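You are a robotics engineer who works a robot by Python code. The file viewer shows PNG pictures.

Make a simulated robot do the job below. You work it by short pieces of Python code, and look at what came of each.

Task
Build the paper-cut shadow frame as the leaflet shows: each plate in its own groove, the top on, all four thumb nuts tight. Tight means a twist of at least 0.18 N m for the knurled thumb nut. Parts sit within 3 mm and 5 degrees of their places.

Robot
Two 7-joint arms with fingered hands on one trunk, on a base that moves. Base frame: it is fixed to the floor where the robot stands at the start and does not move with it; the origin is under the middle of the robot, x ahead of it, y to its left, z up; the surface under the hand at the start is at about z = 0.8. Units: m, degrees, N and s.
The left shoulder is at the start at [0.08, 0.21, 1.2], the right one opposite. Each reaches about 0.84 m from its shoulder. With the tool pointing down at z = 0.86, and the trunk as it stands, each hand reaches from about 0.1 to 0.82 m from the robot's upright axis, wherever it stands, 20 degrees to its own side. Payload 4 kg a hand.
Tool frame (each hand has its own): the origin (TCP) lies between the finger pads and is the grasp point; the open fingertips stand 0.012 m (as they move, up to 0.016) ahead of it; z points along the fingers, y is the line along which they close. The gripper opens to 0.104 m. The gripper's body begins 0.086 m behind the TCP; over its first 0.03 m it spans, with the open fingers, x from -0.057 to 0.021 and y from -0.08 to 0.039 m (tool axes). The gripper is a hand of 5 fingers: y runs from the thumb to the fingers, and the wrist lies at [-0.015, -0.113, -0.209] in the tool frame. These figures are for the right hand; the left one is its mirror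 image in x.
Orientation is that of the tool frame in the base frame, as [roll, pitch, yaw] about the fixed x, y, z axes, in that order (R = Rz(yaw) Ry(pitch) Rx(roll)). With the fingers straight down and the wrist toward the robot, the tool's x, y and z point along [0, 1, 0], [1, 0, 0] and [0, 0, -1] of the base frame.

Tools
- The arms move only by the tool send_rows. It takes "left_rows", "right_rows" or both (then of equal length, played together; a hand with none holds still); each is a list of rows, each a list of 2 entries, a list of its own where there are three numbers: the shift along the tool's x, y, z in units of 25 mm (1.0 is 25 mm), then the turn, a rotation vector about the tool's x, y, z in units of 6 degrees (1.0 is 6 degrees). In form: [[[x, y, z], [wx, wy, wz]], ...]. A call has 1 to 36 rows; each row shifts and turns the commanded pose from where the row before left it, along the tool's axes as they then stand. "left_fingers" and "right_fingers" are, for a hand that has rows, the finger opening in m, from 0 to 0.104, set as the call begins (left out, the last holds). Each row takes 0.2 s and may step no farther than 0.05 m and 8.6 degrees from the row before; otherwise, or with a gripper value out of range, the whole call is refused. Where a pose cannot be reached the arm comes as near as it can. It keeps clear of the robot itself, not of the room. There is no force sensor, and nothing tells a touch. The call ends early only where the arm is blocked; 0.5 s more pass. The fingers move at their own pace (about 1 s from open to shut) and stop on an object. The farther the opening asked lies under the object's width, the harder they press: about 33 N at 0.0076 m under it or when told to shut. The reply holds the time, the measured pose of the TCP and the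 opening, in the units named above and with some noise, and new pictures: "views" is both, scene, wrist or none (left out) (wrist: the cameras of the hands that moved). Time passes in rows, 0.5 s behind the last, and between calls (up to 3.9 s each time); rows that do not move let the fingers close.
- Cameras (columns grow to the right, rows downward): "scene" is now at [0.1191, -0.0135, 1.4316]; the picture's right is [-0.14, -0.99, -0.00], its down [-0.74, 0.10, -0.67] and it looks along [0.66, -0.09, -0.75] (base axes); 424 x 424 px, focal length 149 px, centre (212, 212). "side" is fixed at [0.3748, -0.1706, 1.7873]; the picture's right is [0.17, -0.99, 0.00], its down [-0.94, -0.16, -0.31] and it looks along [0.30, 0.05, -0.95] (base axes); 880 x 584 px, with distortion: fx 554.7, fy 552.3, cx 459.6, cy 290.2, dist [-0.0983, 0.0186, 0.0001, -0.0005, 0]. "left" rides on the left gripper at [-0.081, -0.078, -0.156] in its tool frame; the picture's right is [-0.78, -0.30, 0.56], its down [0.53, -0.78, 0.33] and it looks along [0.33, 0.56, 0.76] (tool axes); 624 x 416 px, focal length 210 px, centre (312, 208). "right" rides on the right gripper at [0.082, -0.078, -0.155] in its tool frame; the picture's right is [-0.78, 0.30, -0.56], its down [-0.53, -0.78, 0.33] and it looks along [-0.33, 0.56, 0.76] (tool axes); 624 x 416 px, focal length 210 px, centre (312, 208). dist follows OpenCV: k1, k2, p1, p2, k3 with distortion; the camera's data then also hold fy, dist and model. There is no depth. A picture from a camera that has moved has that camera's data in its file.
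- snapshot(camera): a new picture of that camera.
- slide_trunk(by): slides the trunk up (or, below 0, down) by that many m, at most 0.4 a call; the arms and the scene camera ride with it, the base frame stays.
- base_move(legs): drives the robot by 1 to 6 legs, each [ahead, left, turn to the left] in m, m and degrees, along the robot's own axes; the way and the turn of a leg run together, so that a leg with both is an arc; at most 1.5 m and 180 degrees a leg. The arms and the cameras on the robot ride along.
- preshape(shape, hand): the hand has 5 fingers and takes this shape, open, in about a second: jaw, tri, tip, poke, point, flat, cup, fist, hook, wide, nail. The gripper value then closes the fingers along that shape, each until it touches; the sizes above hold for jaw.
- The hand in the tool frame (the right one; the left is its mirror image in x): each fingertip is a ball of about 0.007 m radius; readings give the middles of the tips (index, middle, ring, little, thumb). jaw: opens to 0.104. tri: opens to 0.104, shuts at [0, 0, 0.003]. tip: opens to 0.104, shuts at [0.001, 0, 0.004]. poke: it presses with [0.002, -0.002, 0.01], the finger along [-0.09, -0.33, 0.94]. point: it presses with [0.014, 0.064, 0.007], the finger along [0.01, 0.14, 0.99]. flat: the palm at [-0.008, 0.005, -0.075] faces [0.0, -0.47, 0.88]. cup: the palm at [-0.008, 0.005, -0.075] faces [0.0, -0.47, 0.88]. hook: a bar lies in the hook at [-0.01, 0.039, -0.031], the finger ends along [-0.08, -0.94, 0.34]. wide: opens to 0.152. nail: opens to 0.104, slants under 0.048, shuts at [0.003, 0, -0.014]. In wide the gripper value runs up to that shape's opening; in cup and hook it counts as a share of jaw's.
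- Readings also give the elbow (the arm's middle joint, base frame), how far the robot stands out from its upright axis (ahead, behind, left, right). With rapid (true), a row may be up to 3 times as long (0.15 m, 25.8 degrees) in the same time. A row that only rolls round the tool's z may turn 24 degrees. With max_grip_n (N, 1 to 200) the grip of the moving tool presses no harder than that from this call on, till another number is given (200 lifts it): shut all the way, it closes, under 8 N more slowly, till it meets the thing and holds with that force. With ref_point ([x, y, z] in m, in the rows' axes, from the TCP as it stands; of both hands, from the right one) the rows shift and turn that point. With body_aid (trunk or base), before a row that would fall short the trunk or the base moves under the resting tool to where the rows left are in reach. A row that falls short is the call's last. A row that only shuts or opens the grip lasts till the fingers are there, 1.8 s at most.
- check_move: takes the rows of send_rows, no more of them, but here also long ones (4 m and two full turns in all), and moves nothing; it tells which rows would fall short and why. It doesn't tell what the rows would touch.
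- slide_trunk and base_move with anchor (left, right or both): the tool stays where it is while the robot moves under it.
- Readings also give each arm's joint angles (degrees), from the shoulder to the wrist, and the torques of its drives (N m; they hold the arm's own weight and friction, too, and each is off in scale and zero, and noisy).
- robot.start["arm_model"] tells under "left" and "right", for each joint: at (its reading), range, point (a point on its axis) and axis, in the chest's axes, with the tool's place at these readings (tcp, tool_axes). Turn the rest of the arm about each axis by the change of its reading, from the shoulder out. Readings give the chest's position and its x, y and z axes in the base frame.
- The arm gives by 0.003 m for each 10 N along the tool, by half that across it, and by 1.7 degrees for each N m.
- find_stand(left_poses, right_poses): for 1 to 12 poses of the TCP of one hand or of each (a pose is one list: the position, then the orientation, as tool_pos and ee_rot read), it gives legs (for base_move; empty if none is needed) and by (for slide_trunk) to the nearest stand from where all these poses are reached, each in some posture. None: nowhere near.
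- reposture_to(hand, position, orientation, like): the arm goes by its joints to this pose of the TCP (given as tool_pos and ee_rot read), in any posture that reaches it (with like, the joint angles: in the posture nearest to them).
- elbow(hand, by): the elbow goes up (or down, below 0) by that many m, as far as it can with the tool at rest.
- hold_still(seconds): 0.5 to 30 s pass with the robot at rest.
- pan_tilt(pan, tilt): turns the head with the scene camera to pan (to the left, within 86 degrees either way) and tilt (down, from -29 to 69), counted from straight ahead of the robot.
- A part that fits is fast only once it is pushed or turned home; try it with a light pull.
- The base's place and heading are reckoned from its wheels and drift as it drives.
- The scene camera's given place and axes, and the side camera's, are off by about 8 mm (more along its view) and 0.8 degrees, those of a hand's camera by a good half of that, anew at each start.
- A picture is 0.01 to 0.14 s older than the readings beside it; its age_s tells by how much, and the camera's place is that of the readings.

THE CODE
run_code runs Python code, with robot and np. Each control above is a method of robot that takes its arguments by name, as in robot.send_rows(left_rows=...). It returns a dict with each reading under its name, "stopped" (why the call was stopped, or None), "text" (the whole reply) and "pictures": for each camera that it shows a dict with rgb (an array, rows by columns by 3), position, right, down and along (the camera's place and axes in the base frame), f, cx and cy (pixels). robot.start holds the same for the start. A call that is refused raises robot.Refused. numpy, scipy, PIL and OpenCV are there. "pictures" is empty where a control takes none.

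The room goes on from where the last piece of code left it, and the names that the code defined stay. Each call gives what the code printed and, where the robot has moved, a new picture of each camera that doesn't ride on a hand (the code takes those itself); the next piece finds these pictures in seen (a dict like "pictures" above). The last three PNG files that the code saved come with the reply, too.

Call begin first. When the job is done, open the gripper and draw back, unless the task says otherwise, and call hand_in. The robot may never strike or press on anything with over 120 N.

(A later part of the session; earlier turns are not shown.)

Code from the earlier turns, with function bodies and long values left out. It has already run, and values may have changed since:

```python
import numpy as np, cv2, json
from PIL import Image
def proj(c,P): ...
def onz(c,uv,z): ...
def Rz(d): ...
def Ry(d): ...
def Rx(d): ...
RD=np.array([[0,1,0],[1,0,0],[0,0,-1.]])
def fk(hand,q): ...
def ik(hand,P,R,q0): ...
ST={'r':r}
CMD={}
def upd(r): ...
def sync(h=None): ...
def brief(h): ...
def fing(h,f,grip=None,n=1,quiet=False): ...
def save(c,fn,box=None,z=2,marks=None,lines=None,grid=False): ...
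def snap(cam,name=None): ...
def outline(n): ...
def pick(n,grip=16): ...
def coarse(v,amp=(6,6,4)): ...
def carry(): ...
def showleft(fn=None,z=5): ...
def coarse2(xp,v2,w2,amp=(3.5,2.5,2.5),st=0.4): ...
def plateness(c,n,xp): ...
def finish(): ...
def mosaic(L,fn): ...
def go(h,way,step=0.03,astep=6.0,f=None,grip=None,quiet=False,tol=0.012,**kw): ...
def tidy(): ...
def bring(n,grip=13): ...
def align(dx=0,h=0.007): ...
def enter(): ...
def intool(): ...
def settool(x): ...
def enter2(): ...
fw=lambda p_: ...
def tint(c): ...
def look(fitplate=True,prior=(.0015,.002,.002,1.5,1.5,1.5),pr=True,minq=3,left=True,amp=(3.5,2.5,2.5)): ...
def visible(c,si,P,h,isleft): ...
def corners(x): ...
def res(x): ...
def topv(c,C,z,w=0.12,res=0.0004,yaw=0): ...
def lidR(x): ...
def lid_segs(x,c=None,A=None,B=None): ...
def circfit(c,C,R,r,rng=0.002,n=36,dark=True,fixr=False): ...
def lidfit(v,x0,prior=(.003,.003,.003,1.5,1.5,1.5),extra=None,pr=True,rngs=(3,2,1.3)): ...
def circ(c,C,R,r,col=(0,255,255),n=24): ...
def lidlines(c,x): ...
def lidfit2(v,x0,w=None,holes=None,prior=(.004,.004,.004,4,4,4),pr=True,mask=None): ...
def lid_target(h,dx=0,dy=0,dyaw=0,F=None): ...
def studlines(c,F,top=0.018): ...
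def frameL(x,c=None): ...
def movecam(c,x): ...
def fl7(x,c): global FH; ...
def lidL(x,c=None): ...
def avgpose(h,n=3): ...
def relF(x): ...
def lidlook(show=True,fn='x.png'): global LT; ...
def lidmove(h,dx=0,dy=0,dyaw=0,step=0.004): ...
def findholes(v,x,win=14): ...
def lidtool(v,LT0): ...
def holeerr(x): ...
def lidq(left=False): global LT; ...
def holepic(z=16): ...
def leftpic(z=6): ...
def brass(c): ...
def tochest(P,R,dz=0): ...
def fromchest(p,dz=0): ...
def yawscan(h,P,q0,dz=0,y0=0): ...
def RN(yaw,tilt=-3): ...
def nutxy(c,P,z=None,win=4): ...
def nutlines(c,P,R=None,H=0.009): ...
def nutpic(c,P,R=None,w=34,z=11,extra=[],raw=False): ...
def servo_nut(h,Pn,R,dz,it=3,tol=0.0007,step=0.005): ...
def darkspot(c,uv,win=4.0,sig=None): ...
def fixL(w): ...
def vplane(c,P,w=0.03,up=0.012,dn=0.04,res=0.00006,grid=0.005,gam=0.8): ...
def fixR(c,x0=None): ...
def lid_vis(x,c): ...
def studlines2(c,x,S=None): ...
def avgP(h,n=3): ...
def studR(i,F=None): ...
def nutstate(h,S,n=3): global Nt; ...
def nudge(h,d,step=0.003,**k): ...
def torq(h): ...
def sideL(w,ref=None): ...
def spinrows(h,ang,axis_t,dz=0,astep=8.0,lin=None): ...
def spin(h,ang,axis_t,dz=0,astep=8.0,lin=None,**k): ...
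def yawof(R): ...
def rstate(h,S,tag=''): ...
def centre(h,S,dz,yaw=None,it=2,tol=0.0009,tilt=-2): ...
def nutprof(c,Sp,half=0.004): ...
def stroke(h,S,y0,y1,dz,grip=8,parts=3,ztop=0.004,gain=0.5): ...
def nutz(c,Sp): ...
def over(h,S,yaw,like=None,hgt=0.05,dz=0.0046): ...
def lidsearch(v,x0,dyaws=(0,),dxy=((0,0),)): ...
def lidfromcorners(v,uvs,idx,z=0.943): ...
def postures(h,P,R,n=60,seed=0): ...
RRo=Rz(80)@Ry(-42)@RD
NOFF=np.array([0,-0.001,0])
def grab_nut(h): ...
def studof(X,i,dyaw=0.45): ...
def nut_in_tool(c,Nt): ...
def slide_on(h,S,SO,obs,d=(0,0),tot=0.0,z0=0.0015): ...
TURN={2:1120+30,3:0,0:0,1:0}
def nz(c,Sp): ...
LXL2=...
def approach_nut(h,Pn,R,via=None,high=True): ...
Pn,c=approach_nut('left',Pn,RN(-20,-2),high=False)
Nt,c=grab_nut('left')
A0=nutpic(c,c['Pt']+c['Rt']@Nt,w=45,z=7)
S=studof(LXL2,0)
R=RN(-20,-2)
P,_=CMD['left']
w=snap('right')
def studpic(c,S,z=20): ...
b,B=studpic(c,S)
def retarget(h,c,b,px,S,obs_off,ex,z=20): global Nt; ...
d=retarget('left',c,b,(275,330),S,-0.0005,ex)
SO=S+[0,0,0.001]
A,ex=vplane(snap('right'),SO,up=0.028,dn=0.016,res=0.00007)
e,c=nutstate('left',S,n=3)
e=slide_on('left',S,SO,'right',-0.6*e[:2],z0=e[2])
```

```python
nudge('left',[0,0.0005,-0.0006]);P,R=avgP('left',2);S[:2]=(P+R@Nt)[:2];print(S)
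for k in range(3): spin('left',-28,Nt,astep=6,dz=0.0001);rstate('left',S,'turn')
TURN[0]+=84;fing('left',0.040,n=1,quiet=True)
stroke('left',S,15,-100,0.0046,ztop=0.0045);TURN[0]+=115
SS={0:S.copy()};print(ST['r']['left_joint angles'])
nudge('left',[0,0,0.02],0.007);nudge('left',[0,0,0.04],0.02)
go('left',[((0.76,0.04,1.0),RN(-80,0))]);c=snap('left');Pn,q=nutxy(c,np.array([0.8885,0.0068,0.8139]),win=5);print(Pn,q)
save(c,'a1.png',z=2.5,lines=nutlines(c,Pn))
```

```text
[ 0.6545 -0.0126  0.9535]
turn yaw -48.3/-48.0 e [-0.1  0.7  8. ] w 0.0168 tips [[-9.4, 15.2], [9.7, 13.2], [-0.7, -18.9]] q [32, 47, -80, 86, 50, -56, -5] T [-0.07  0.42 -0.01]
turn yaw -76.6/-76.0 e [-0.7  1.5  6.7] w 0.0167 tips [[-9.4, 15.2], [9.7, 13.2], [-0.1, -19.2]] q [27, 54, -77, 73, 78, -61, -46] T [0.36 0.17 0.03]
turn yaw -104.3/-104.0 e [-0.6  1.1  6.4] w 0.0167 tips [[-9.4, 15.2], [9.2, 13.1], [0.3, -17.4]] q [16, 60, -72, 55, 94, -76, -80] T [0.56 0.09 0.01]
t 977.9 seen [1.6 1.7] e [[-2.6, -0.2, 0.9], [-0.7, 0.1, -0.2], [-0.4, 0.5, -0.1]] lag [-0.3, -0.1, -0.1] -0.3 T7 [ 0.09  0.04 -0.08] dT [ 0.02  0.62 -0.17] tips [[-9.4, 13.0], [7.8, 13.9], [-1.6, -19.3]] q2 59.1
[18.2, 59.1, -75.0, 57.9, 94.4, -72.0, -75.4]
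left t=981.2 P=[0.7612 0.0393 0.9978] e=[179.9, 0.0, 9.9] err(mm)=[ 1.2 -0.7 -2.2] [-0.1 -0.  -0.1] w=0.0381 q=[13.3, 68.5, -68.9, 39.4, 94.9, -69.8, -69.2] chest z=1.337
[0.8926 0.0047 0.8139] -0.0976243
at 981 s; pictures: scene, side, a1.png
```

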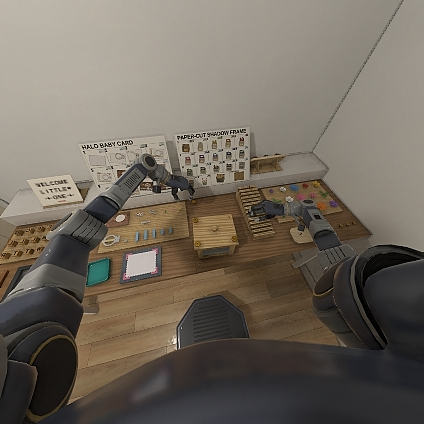

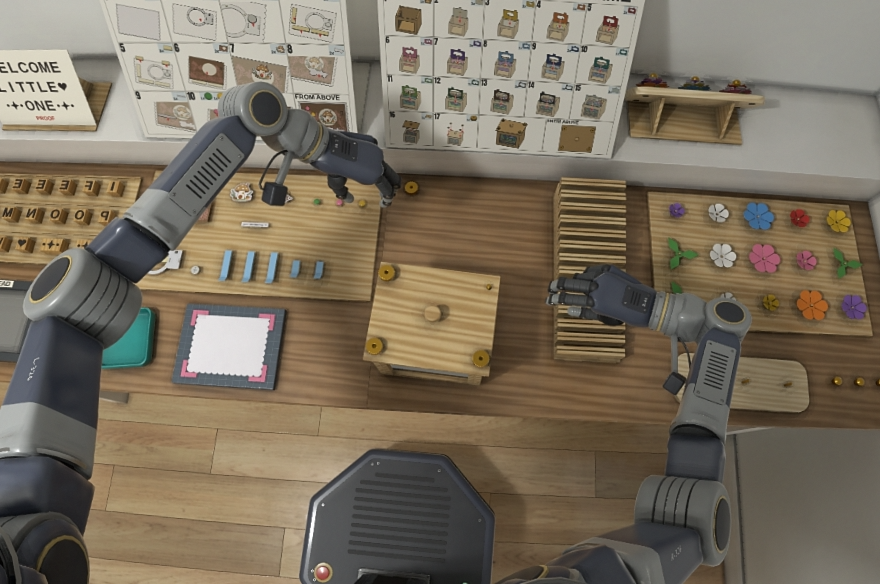

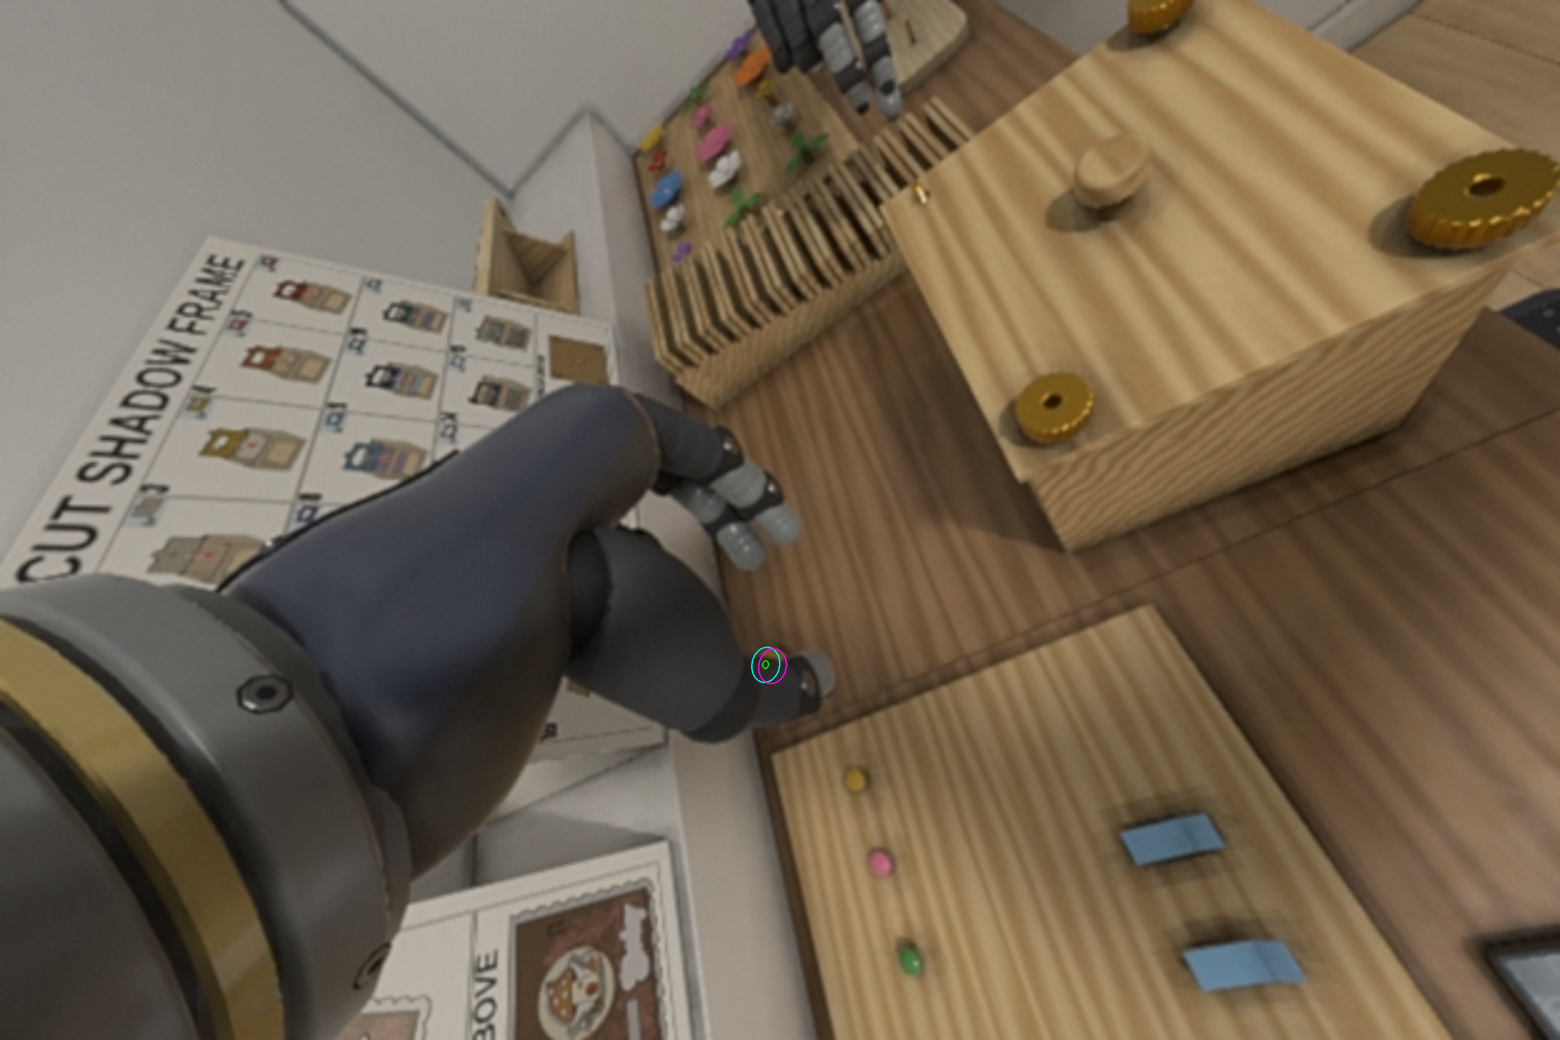

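```python
for uv in [(748,730),(720,580),(690,410),(830,1030)]: print('ledge foot',onz(c,np.array(uv)/2.5,0.801).round(3))
print('ledge top',[onz(c,np.array(uv)/2.5,0.895).round(3) for uv in [(670,745),(700,1030),(612,320)]])
def RB(th,yaw=-90): return Rz(6.5)@Ry(-th)@Rz(yaw)@RD
for dz in (0,-0.05,-0.1,-0.15):
    for P in ((0.889,0.007,0.815),(0.85,0.005,0.92)):
        q,e=ik('left',*tochest(P,RB(25),dz),ST['r']['left_joint angles']);print(dz,P,q.round(),round(e,1),fromchest(fk('left',q)[2][3],dz).round(2))
upd(robot.preshape(shape='tip',hand='left'));fing('left',0.04);Image.fromarray(save(snap('left'),None,(150,100,450,350),z=3)).save('a1.png')
```

```text
ledge foot [0.925 0.045 0.801]
ledge foot [ 0.937 -0.085  0.801]
ledge foot [ 0.954 -0.296  0.801]
ledge foot [0.891 0.217 0.801]
ledge top [array([0.916, 0.058, 0.895]), array([0.905, 0.189, 0.895]), array([ 0.971, -0.369,  0.895])]
0 (0.889, 0.007, 0.815) [  -9.   60. -107.    5.  161.  -28. -125.] 61.0 [0.48 0.16 1.19]
0 (0.85, 0.005, 0.92) [  -4.   65.  -62.   13.   99.  -45. -104.] 0.0 [0.48 0.18 1.2 ]
-0.05 (0.889, 0.007, 0.815) [  -8.   64. -112.    5.  161.  -34. -119.] 40.7 [0.49 0.16 1.16]
-0.05 (0.85, 0.005, 0.92) [  2.  67. -66.  27.  93. -47. -91.] 0.0 [0.49 0.22 1.16]
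-0.1 (0.889, 0.007, 0.815) [  -8.   69. -116.    5.  161.  -39. -113.] 24.2 [0.5  0.16 1.14]
-0.1 (0.85, 0.005, 0.92) [  6.  70. -66.  34.  88. -51. -83.] 0.0 [0.49 0.23 1.13]
-0.15 (0.889, 0.007, 0.815) [  -7.   73. -101.    5.  142.  -46. -107.] 11.4 [0.51 0.17 1.1 ]
-0.15 (0.85, 0.005, 0.92) [  7.  74. -65.  39.  87. -56. -77.] 0.0 [0.49 0.24 1.1 ]
left t=984.0 P=[0.7611 0.0393 0.9975] e=[-180.0, -0.2, 9.7] err(mm)=[ 1.1 -0.7 -2.5] [ 0.  -0.2 -0.3] w=0.0408 q=[13.3, 68.5, -69.0, 39.5, 94.8, -69.8, -69.2] chest z=1.337 [[-0.0002, 0.0256, 0.0035], [0.0092, -0.0037, -0.0466], [0.0247, -0.0065, -0.0557], [0.0377, -0.0087, -0.0621], [0.0001, -0.0279, 0.0034]]
at 984 s; pictures: scene, side, a1.png
```

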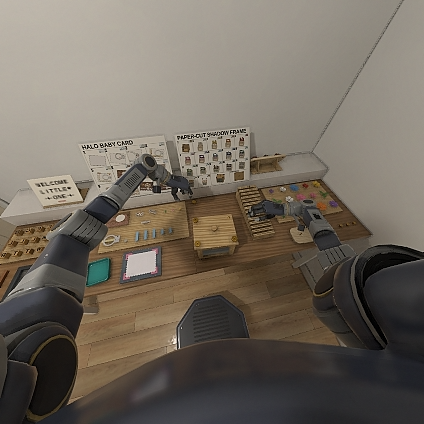

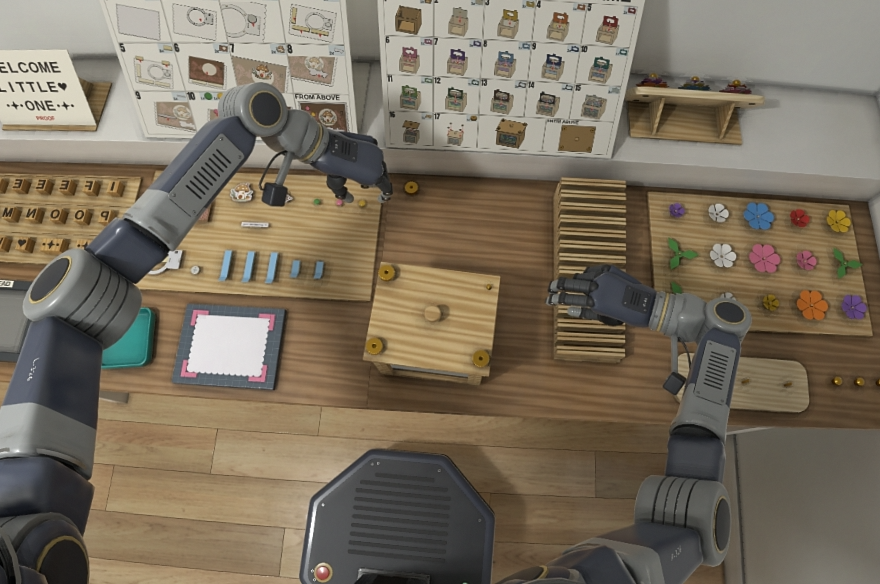

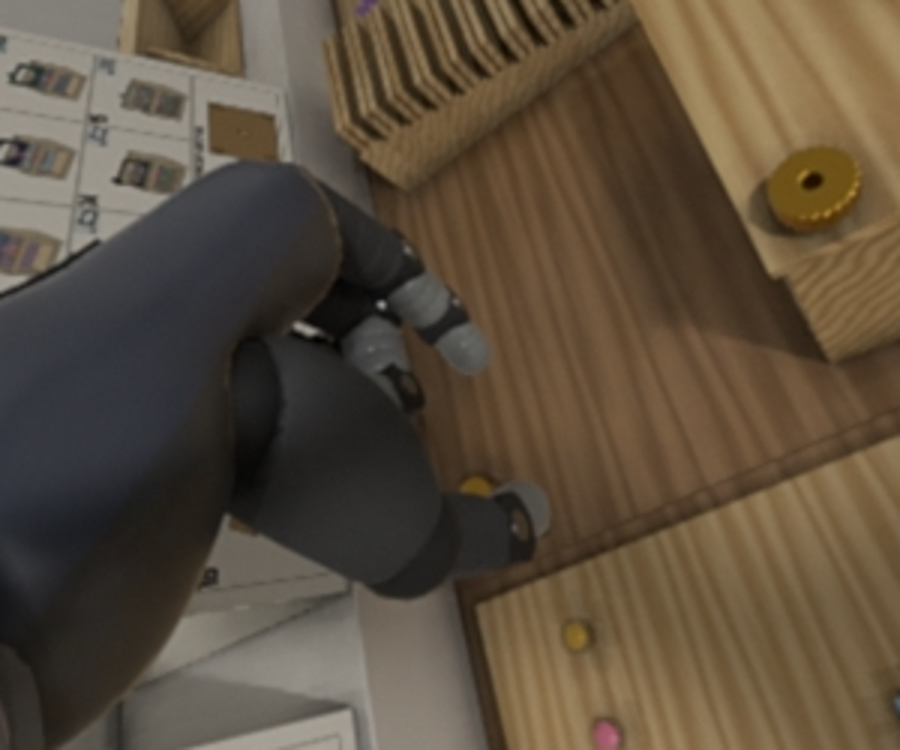

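```python
for th,yaw in ((30,-90),(38,-90),(38,-80),(45,-80)):
    for dz in (-0.08,-0.14,-0.2):
        q,e=ik('left',*tochest((0.889,0.007,0.815),RB(th,yaw),dz),[5,65,-66,30,90,-50,-85]);R=RB(th,yaw)
        ext=max((R@np.array(p))@np.array([0.993,0.113,0]) for p in [(0.052,0.03,-0.045),(0.058,0.04,-0.09),(0.008,0.055,-0.02),(0.02,0.045,-0.035),(0.007,0.035,0.008)])
        print(th,yaw,dz,q.round(),round(e,1),'toward ledge',round(ext,3))
```

```text
30 -90 -0.08 [  -8.   66. -111.    5.  161.  -34. -121.] 21.4 toward ledge 0.023
30 -90 -0.14 [  -7.   71.  -93.    5.  136.  -42. -112.] 3.8 toward ledge 0.023
30 -90 -0.2 [ -2.  72. -62.  18.  94. -48. -97.] 0.0 toward ledge 0.023
38 -90 -0.08 [  -8.   63.  -86.    5.  142.  -31. -130.] 8.9 toward ledge 0.013
38 -90 -0.14 [  -1.   64.  -59.   20.   95.  -35. -108.] 0.0 toward ledge 0.013
38 -90 -0.2 [  4.  67. -64.  32.  87. -39. -93.] 0.0 toward ledge 0.013
38 -80 -0.08 [  -9.   61.  -58.    5.  122.  -27. -129.] 1.9 toward ledge 0.017
38 -80 -0.14 [  2.  60. -60.  27.  92. -28. -97.] 0.0 toward ledge 0.017
38 -80 -0.2 [  7.  64. -65.  38.  82. -32. -80.] 0.0 toward ledge 0.017
45 -80 -0.08 [  -7.   55.  -40.   12.  109.  -23. -139.] 0.0 toward ledge 0.015
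45 -80 -0.14 [   4.   56.  -60.   33.   90.  -21. -102.] 0.0 toward ledge 0.015
45 -80 -0.2 [ 10.  60. -66.  44.  77. -25. -80.] 0.0 toward ledge 0.015
at 984 s; pictures: none, as the robot has not moved
```

```python
print(ik('right',*tochest((0.656,-0.33,1.16),RRo),ST['r']['right_joint angles']))
sync('right');P,R=CMD['right'];go('right',[((0.63,-0.33,1.17),Rz(60)@Ry(-20)@RD)])
Rb=RB(35,-82);go('left',[((0.76,0.06,1.06),RB(15,-82)),((0.76,0.08,1.17),RB(20,-82))])
upd(robot.slide_trunk(by=-0.19));sync('left');sync('right');print(brief('left'),brief('right'),ST['r']['left_elbow'],ST['r']['right_elbow'])
Pn=np.array([0.8885,0.0068,0.8139])
go('left',[((0.80,0.05,0.97),Rb),(Pn+[-0.035,0.005,0.06],Rb,0.02)]);c=snap('left');Pn,q=nutxy(c,Pn,win=5);print(Pn,q,ST['r']['left_elbow'])
save(c,'a1.png',z=2.5,lines=nutlines(c,Pn))
```

```text
(array([ 69.2244,  59.8138, -58.4318,  61.9993, 128.2058, -96.5717, -81.649 ]), np.float64(0.00016358627048391875))
right t=986.1 P=[ 0.6296 -0.3324  1.1713] e=[160.2, 0.3, 149.7] err(mm)=[-0.4 -2.4  1.3] [-0.3 -0.2 -0.3] w=0.0403 q=[84.1, 64.3, -64.2, 93.6, 109.1, -79.5, -51.5] chest z=1.335
left t=988.0 P=[0.7596 0.0832 1.1687] e=[177.3, -19.9, 14.7] err(mm)=[-0.4  3.2 -1.3] [ 0.2 -0.1 -0.2] w=0.0414 q=[32.3, 79.2, -68.1, 73.3, 88.6, -66.4, -51.9] chest z=1.3346
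left t=990.9 P=[0.7587 0.0824 0.9789] e=[177.3, -19.8, 14.7] err(mm)=[0. 0. 0.] [0. 0. 0.] w=0.0414 q=[32.3, 79.2, -68.3, 73.1, 88.7, -66.2, -52.0] chest z=1.146 right t=990.9 P=[ 0.6283 -0.3322  0.9821] e=[160.1, 0.1, 149.9] err(mm)=[0. 0. 0.] [0. 0. 0.] w=0.0403 q=[84.0, 64.7, -64.6, 93.2, 109.7, -79.3, -51.8] chest z=1.146 [0.4363, 0.3512, 1.0841] [0.2817, -0.5212, 1.0095]
left t=993.2 P=[0.8563 0.011  0.8738] e=[174.3, -34.5, 16.0] err(mm)=[ 2.8 -0.8 -0.1] [-0.1  0.1 -0.3] w=0.0414 q=[15.5, 68.5, -71.3, 53.8, 77.5, -40.3, -65.4] chest z=1.1455
[0.8867 0.0062 0.8139] -0.16199398 [0.4694, 0.2746, 1.0297]
at 993 s; pictures: scene, side, a1.png
```

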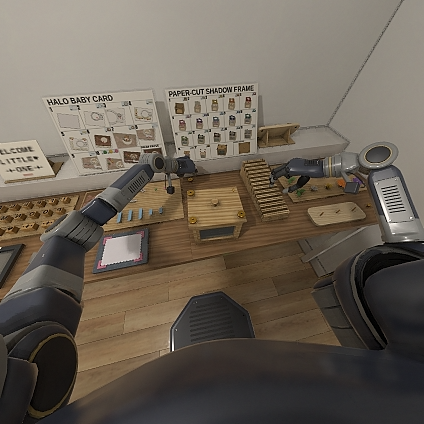

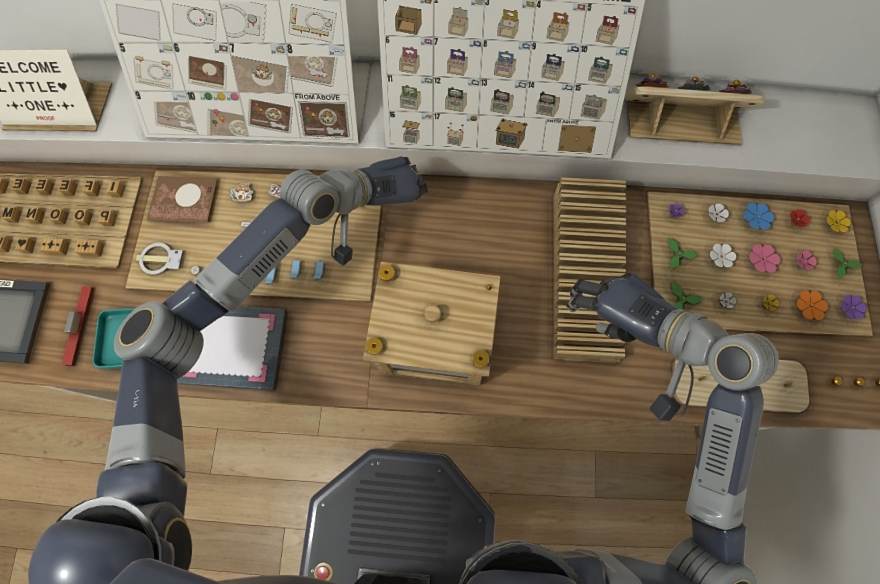

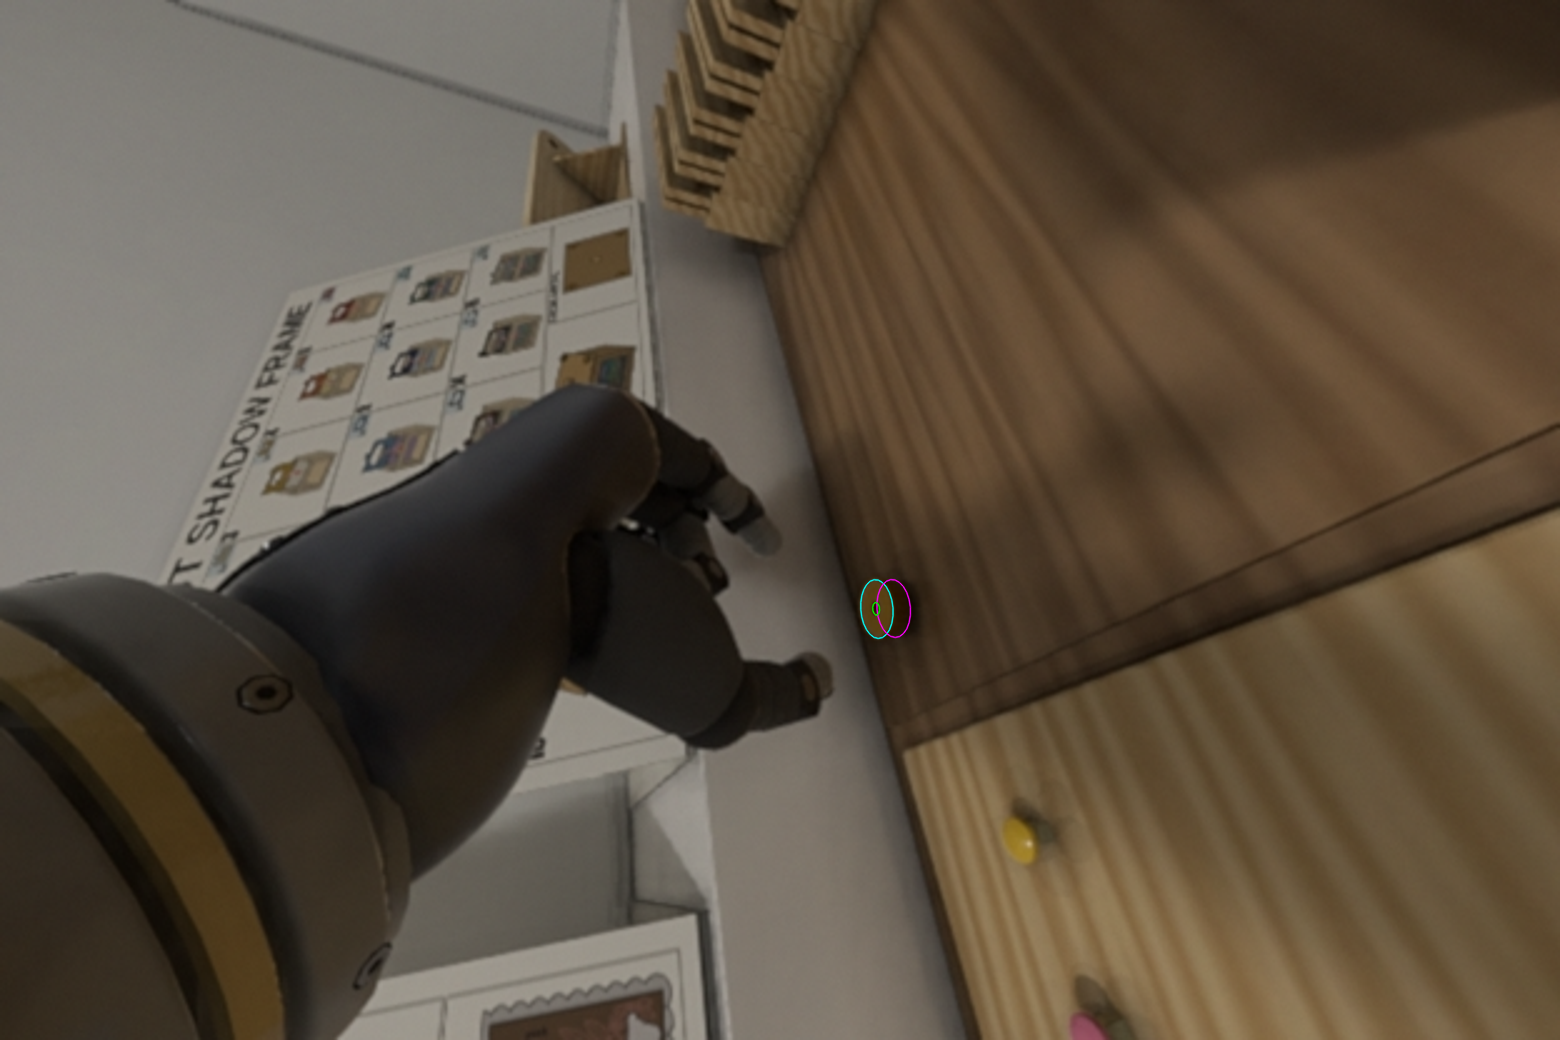

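```python
Rb=Rz(-78)@Rx(35)@RD;Nc=np.array([0.8885,0.0062,0.8102]);mid=np.array([0,-0.001,0.0035])
sync('left');go('left',[(Nc-Rb@mid+[-0.012,0,0.022],Rb,0.012)],quiet=True)
c=snap('left');Pn,q=nutxy(c,np.r_[Nc[:2],0.8139],win=4);print(Pn,q,brief('left'))
nudge('left',Nc-Rb@mid+[0,0,0.005]-c['Pt'],0.005)
c=snap('left');Pn,q=nutxy(c,np.r_[Nc[:2],0.8139],win=4);print(Pn,q,(c['tips']@c['Rt'].T+c['Pt']-Nc)[[0,4]].round(4),brief('left'))
mosaic([nutpic(c,Pn,w=60,z=7),nutpic(c,Pn,w=60,z=7,raw=True)],'x.png')
```

```text
[0.8864 0.0069 0.8139] -0.17325687 left t=994.5 P=[0.873  0.0061 0.8339] e=[180.0, -35.1, 12.3] err(mm)=[-1.7  1.3 -1.2] [ 0.  -0.1  0.3] w=0.0414 q=[8.7, 68.5, -72.5, 42.6, 79.3, -37.8, -71.3] chest z=1.146
[0.8866 0.0055 0.8139] -0.20968771 [[ 0.0068 -0.0283  0.0056]
 [-0.0054  0.0258  0.0067]] left t=995.7 P=[0.8873 0.0034 0.8193] e=[-180.0, -35.1, 12.5] err(mm)=[-1.  -0.2 -0.3] [ 0.  -0.1  0.5] w=0.0414 q=[4.5, 68.2, -69.3, 34.3, 83.1, -36.9, -78.9] chest z=1.146
at 996 s; pictures: scene, side, x.png
```

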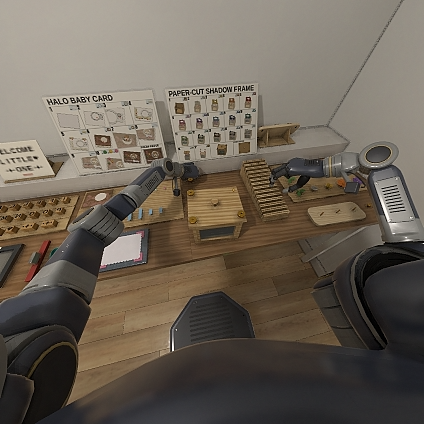

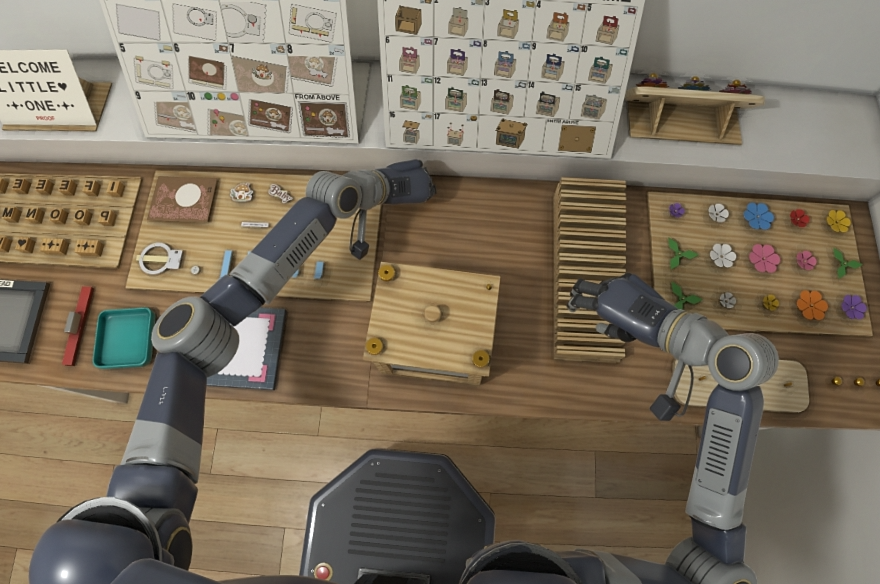

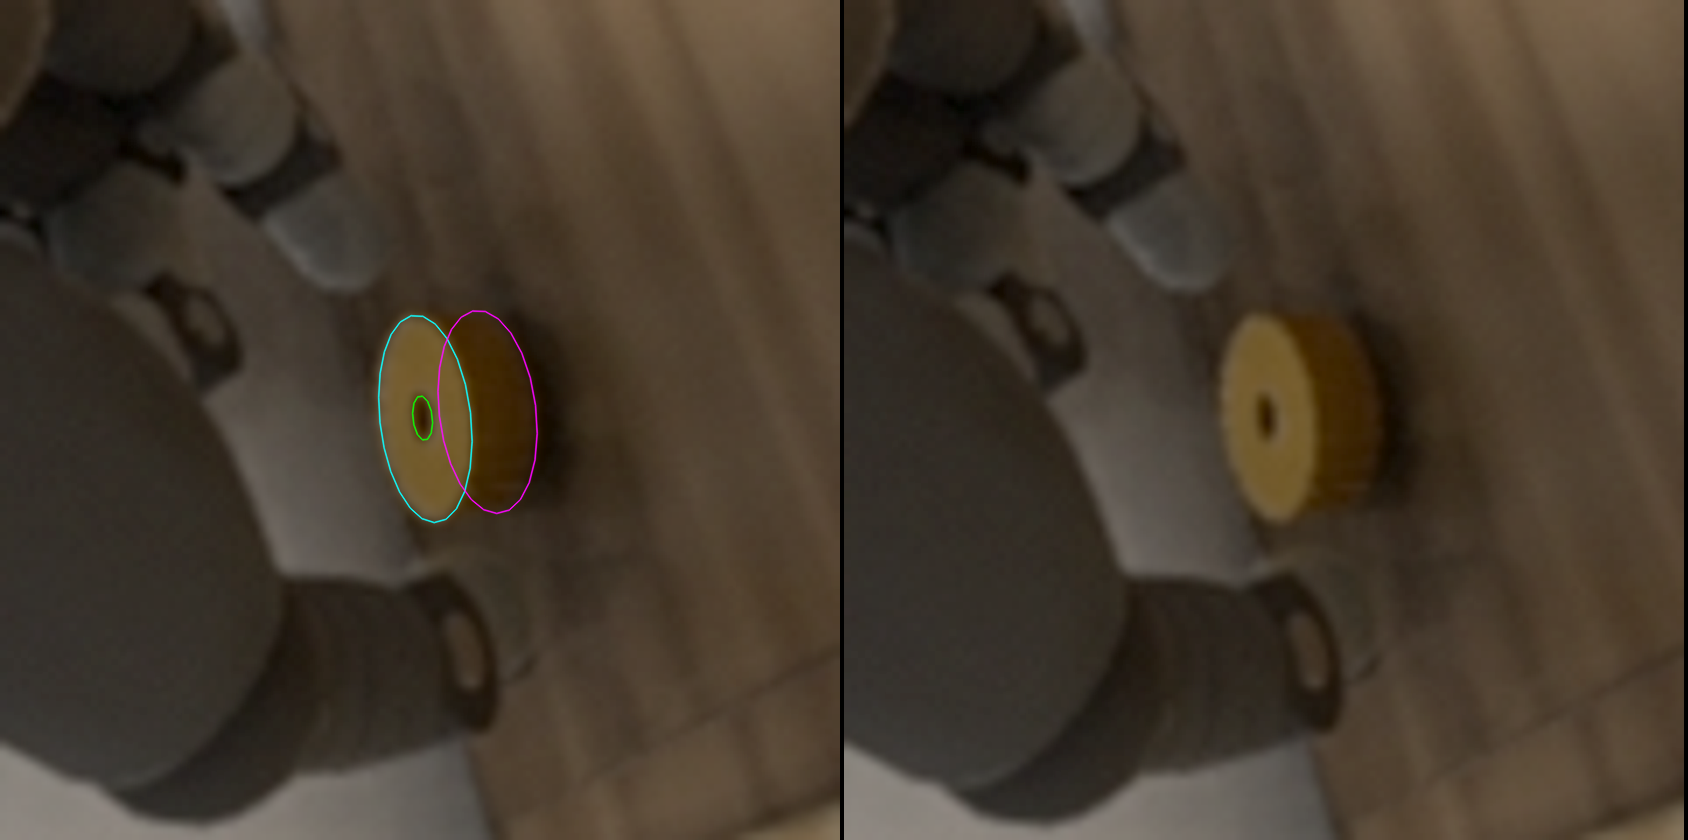

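```python
for yaw in (-40,-60,-75): print(yaw,[np.round(a,1) for a in ik('left',*tochest((0.81,-0.02,0.814),RN(yaw,-2)),ST['r']['left_joint angles'])])
nudge('left',[-0.0017,0.0007,-0.006]);c=snap('left');t=c['tips']@c['Rt'].T+c['Pt'];Pn,q=nutxy(c,np.r_[Nc[:2],0.8139]);print(Pn,t[[0,4]].round(4))
dzz=0.8100-t[[0,4],2].mean()
if abs(dzz)>0.0008: nudge('left',[0,0,dzz*0.8])
fing('left',0.0,grip=6,n=2);c1=snap('left');nudge('left',[-0.003,0,0.005]);c2=snap('left')
mosaic([nutpic(k,Pn,w=45,z=6,raw=True) for k in (c,c1,c2)],'x.png')
```

```text
-40 [array([  7.6,  67.1, -70.7,  46.6,  67.9, -48.9, -11.8]), np.float64(0.0)]
-60 [array([  3.1,  70.4, -67.8,  31.9,  89.5, -55.5, -48.5]), np.float64(0.0)]
-75 [array([ -6.6,  75.2, -59.2,   9.5,  95.8, -66.6, -76.2]), np.float64(0.0)]
[0.8842 0.0065 0.8139] [[ 0.8929 -0.0207  0.8096]
 [ 0.8807  0.0335  0.8107]]
left t=998.7 P=[0.8839 0.0046 0.8121] e=[-180.0, -35.1, 12.5] err(mm)=[-2.7  0.3 -1.5] [ 0.  -0.1  0.5] w=0.0215 q=[4.5, 67.5, -69.2, 34.3, 83.0, -36.4, -79.3] chest z=1.146 [[-0.0008, 0.0162, 0.0042], [0.0092, -0.0031, -0.0528], [0.0252, -0.0064, -0.0611], [0.0357, -0.0065, -0.0663], [0.0004, -0.019, 0.0031]]
at 1000 s; pictures: scene, side, x.png
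```

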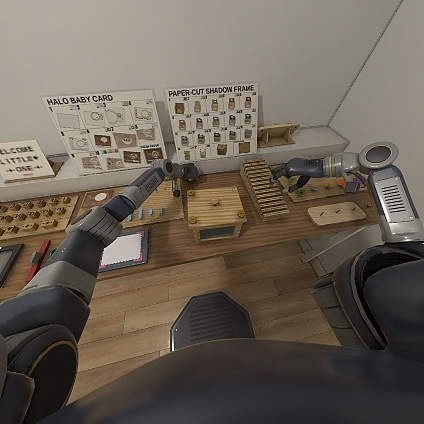

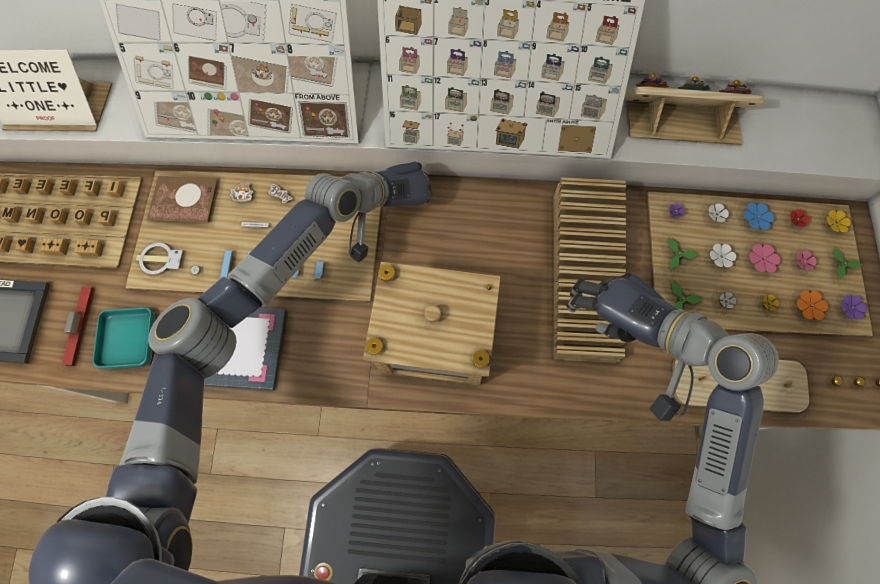

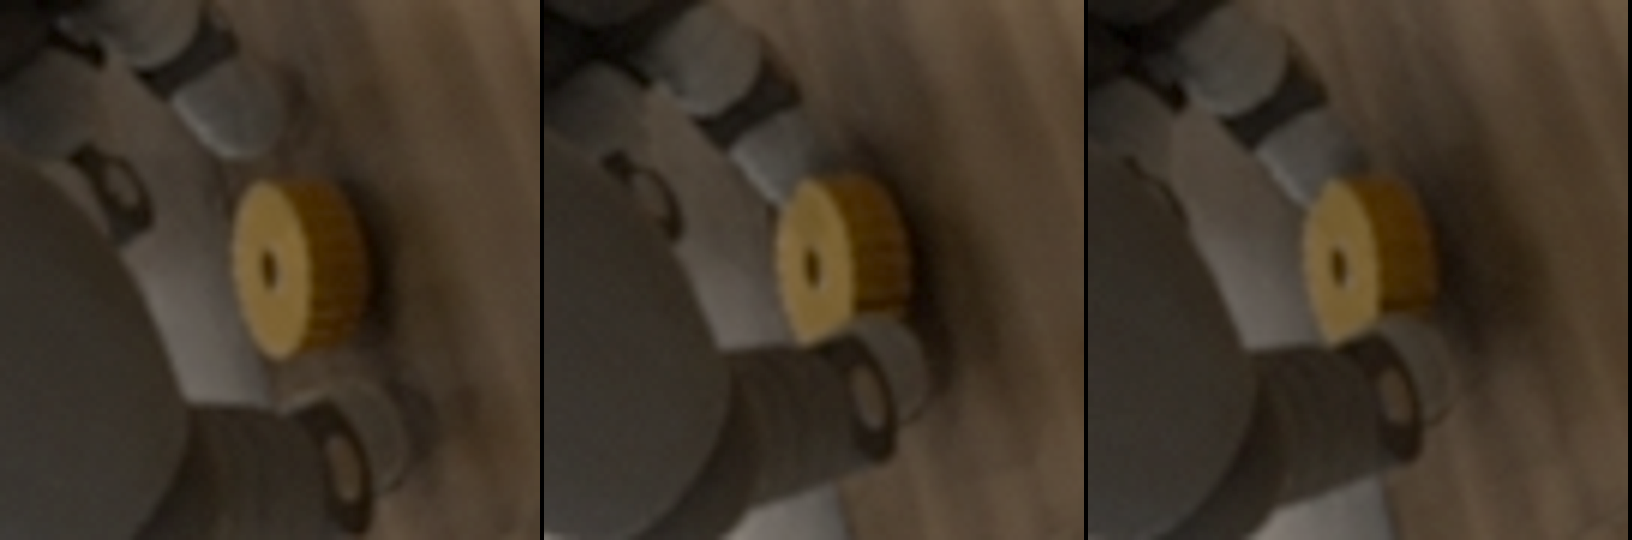

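```python
nudge('left',[-0.062,-0.003,0],0.01);P,R=avgP('left',2);t=np.array(ST['r']['left_fingertips'])@R.T+P;print(t[[0,4]].round(4))
nudge('left',[0,0,0.8104-t[[0,4],2].mean()],0.002);fing('left',0.04,n=2,quiet=True);c=snap('left');Pn,q=nutxy(c,np.r_[t[[0,4],:2].mean(0),0.8139],win=5);print(Pn,q);A0=nutpic(c,Pn,w=45,z=6)
nudge('left',[-0.005,0.003,0.03],0.008);go('left',[((0.80,0.02,0.93),RN(-50,0))],quiet=True)
upd(robot.preshape(shape='tri',hand='left'));fing('left',0.045)
c=snap('left');Pn,q=nutxy(c,Pn,win=6);print(Pn,q);mosaic([A0,nutpic(c,Pn,w=60,z=5)],'x.png')
```

```text
[[ 0.8262 -0.0137  0.8147]
 [ 0.8189  0.0207  0.8163]]
[0.8196 0.0024 0.8139] -0.23086166
left t=1010.2 P=[0.7986 0.0184 0.9285] e=[179.9, -0.1, 39.9] err(mm)=[-1.4 -1.6 -1.5] [-0.  -0.1 -0.1] w=0.0456 q=[14.6, 79.0, -68.3, 52.7, 81.1, -65.1, -22.5] chest z=1.1437 [[-0.0084, 0.0299, 0.0041], [0.0094, 0.0289, 0.0048], [0.0247, -0.0069, -0.0565], [0.0359, -0.0084, -0.0621], [-0.0004, -0.0319, 0.0025]]
[0.8214 0.0008 0.8139] -0.2315054
at 1010 s; pictures: scene, side, x.png
```

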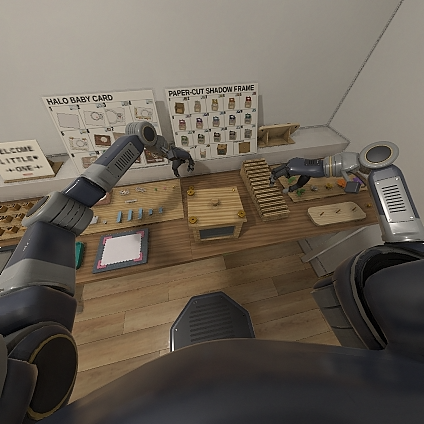

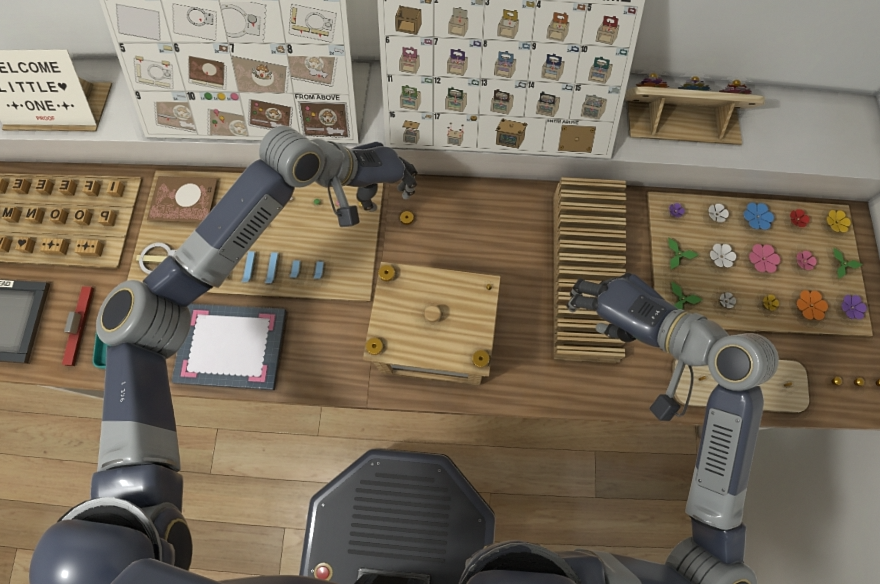

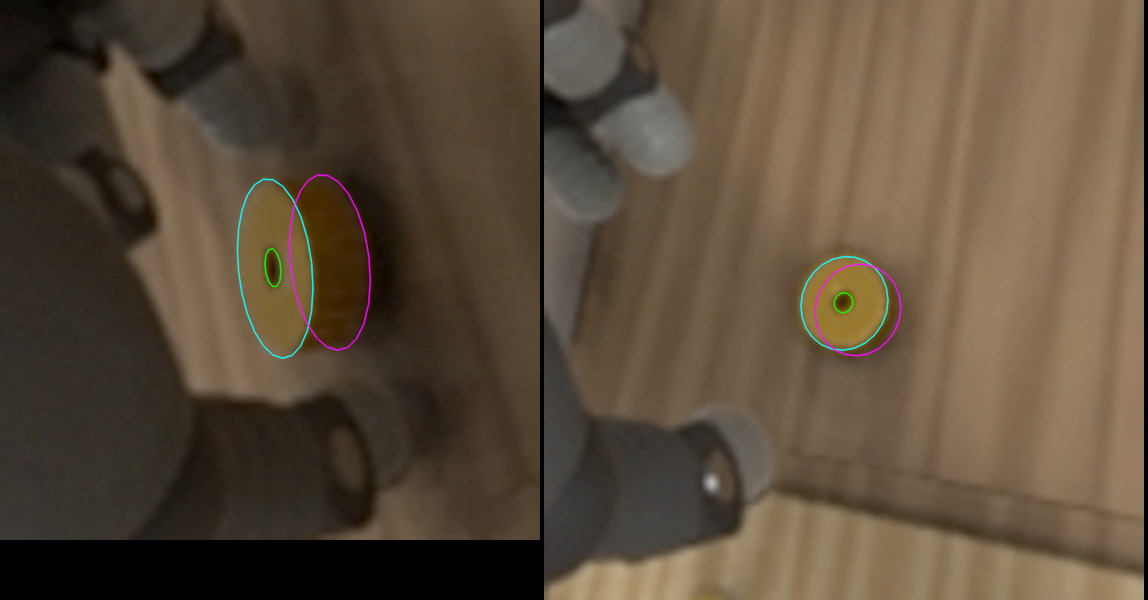

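```python
Pn,c=approach_nut('left',np.r_[Pn[:2],0.8135],RN(-50,-2),high=False)
Ng=c['Rt'].T@(Pn-c['Pt']);assert np.abs(Ng).max()<0.003
Nt,c=grab_nut('left');A0=nutpic(c,c['Pt']+c['Rt']@Nt,w=45,z=7)
P,R=CMD['left'];go('left',[((P[0],P[1],0.90),None,0.02)],quiet=True)
upd(robot.slide_trunk(by=0.17));sync('left');sync('right');print(brief('left'),brief('right'))
go('right',[((0.655,-0.32,1.05),RRo),((0.655,-0.31,0.94),RRo,0.02)])
S=studof(LXL2,1);S[2]=0.9535;R=RN(-20,-2)
go('left',[((0.72,-0.08,1.05),RN(-30,-2)),(np.r_[(S-R@Nt)[:2],1.01],R),(S-R@Nt+[0,0,0.034],R,0.01)])
e,c=nutstate('left',S);w=snap('right');SO=S+[0,0,0];A,ex=vplane(w,SO,up=0.044,dn=0.016,res=0.00008);print(ex)
b,B=studpic(c,S);mosaic(B+[A0],'a1.png');mosaic([A],'a2.png');print(b,(proj(c,S-[0,0,0.01])[0]-b)*20)
```

```text
[0.8228 0.002  0.8135] -0.38
[0.821  0.0028 0.8135] [-0.0004 -0.0016 -0.0105]
[0.8221 0.0016 0.8135] [ 1.5  1.4 -6.7] [-0.22 20.62  4.6   2.17  0.47  0.5   0.08]
[0.8213 0.0019 0.8135] [ 0.1 -0.6  1.3] [-0.54 20.81  4.13  1.87  0.43  0.39  0.03]
[0.8228 0.0013 0.8135] [ 0.4 -0.9 -0.1] [ 0.2  21.11  4.44  2.58  0.46  0.45  0.14]
in tool [-0.3 -0.1  0.4] [[-0.0094, 0.0308, 0.0036], [0.0094, 0.0289, 0.0048], [-0.0004, -0.0319, 0.0025]] [ 0.2  21.11  4.44  2.58  0.46  0.45  0.14]
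nut in tool [-0.2  0.  -0.3] -0.36 [[-0.0094, 0.0143, 0.0047], [0.0083, 0.0142, 0.0043], [-0.0001, -0.0194, 0.0022]]
left t=1021.3 P=[0.8224 0.0004 1.0691] e=[178.3, 0.1, 40.1] err(mm)=[0. 0. 0.] [0. 0. 0.] w=0.0162 q=[9.0, 77.0, -67.3, 43.6, 81.5, -60.2, -27.5] chest z=1.3145 right t=1021.3 P=[ 0.6302 -0.3316  1.1509] e=[160.1, 0.0, 149.9] err(mm)=[0. 0. 0.] [0. 0. 0.] w=0.0403 q=[83.9, 64.8, -64.5, 93.3, 109.6, -79.3, -51.5] chest z=1.3145
right t=1024.0 P=[ 0.6559 -0.3126  0.939 ] e=[137.8, 0.0, 170.0] err(mm)=[ 0.9 -2.6 -1. ] [ 0.2 -0.   0. ] w=0.0403 q=[61.3, 47.8, -63.9, 37.7, 120.9, -96.7, -111.4] chest z=1.3143
left t=1026.9 P=[ 0.665  -0.1777  0.988 ] e=[177.6, -0.3, 70.1] err(mm)=[ 2.4 -1.4  0.8] [ 0.1 -0.5  0.1] w=0.0175 q=[-6.8, 66.0, -83.6, 73.7, 30.9, -67.8, 62.0] chest z=1.3145
t 1027.9 nut bottom - stud top [ 2.7 -1.3 21.6] Nt [-0.1  0.3 -0.3] tips [[-9.4, 14.3, 4.7], [8.2, 15.7, 4.2], [0.5, -18.7, 2.9]]
[ 0.929  -0.3701  0.    ]
[320. 238.] [331.3028 307.4064]
at 1028 s; pictures: scene, side, a1.png, a2.png
```

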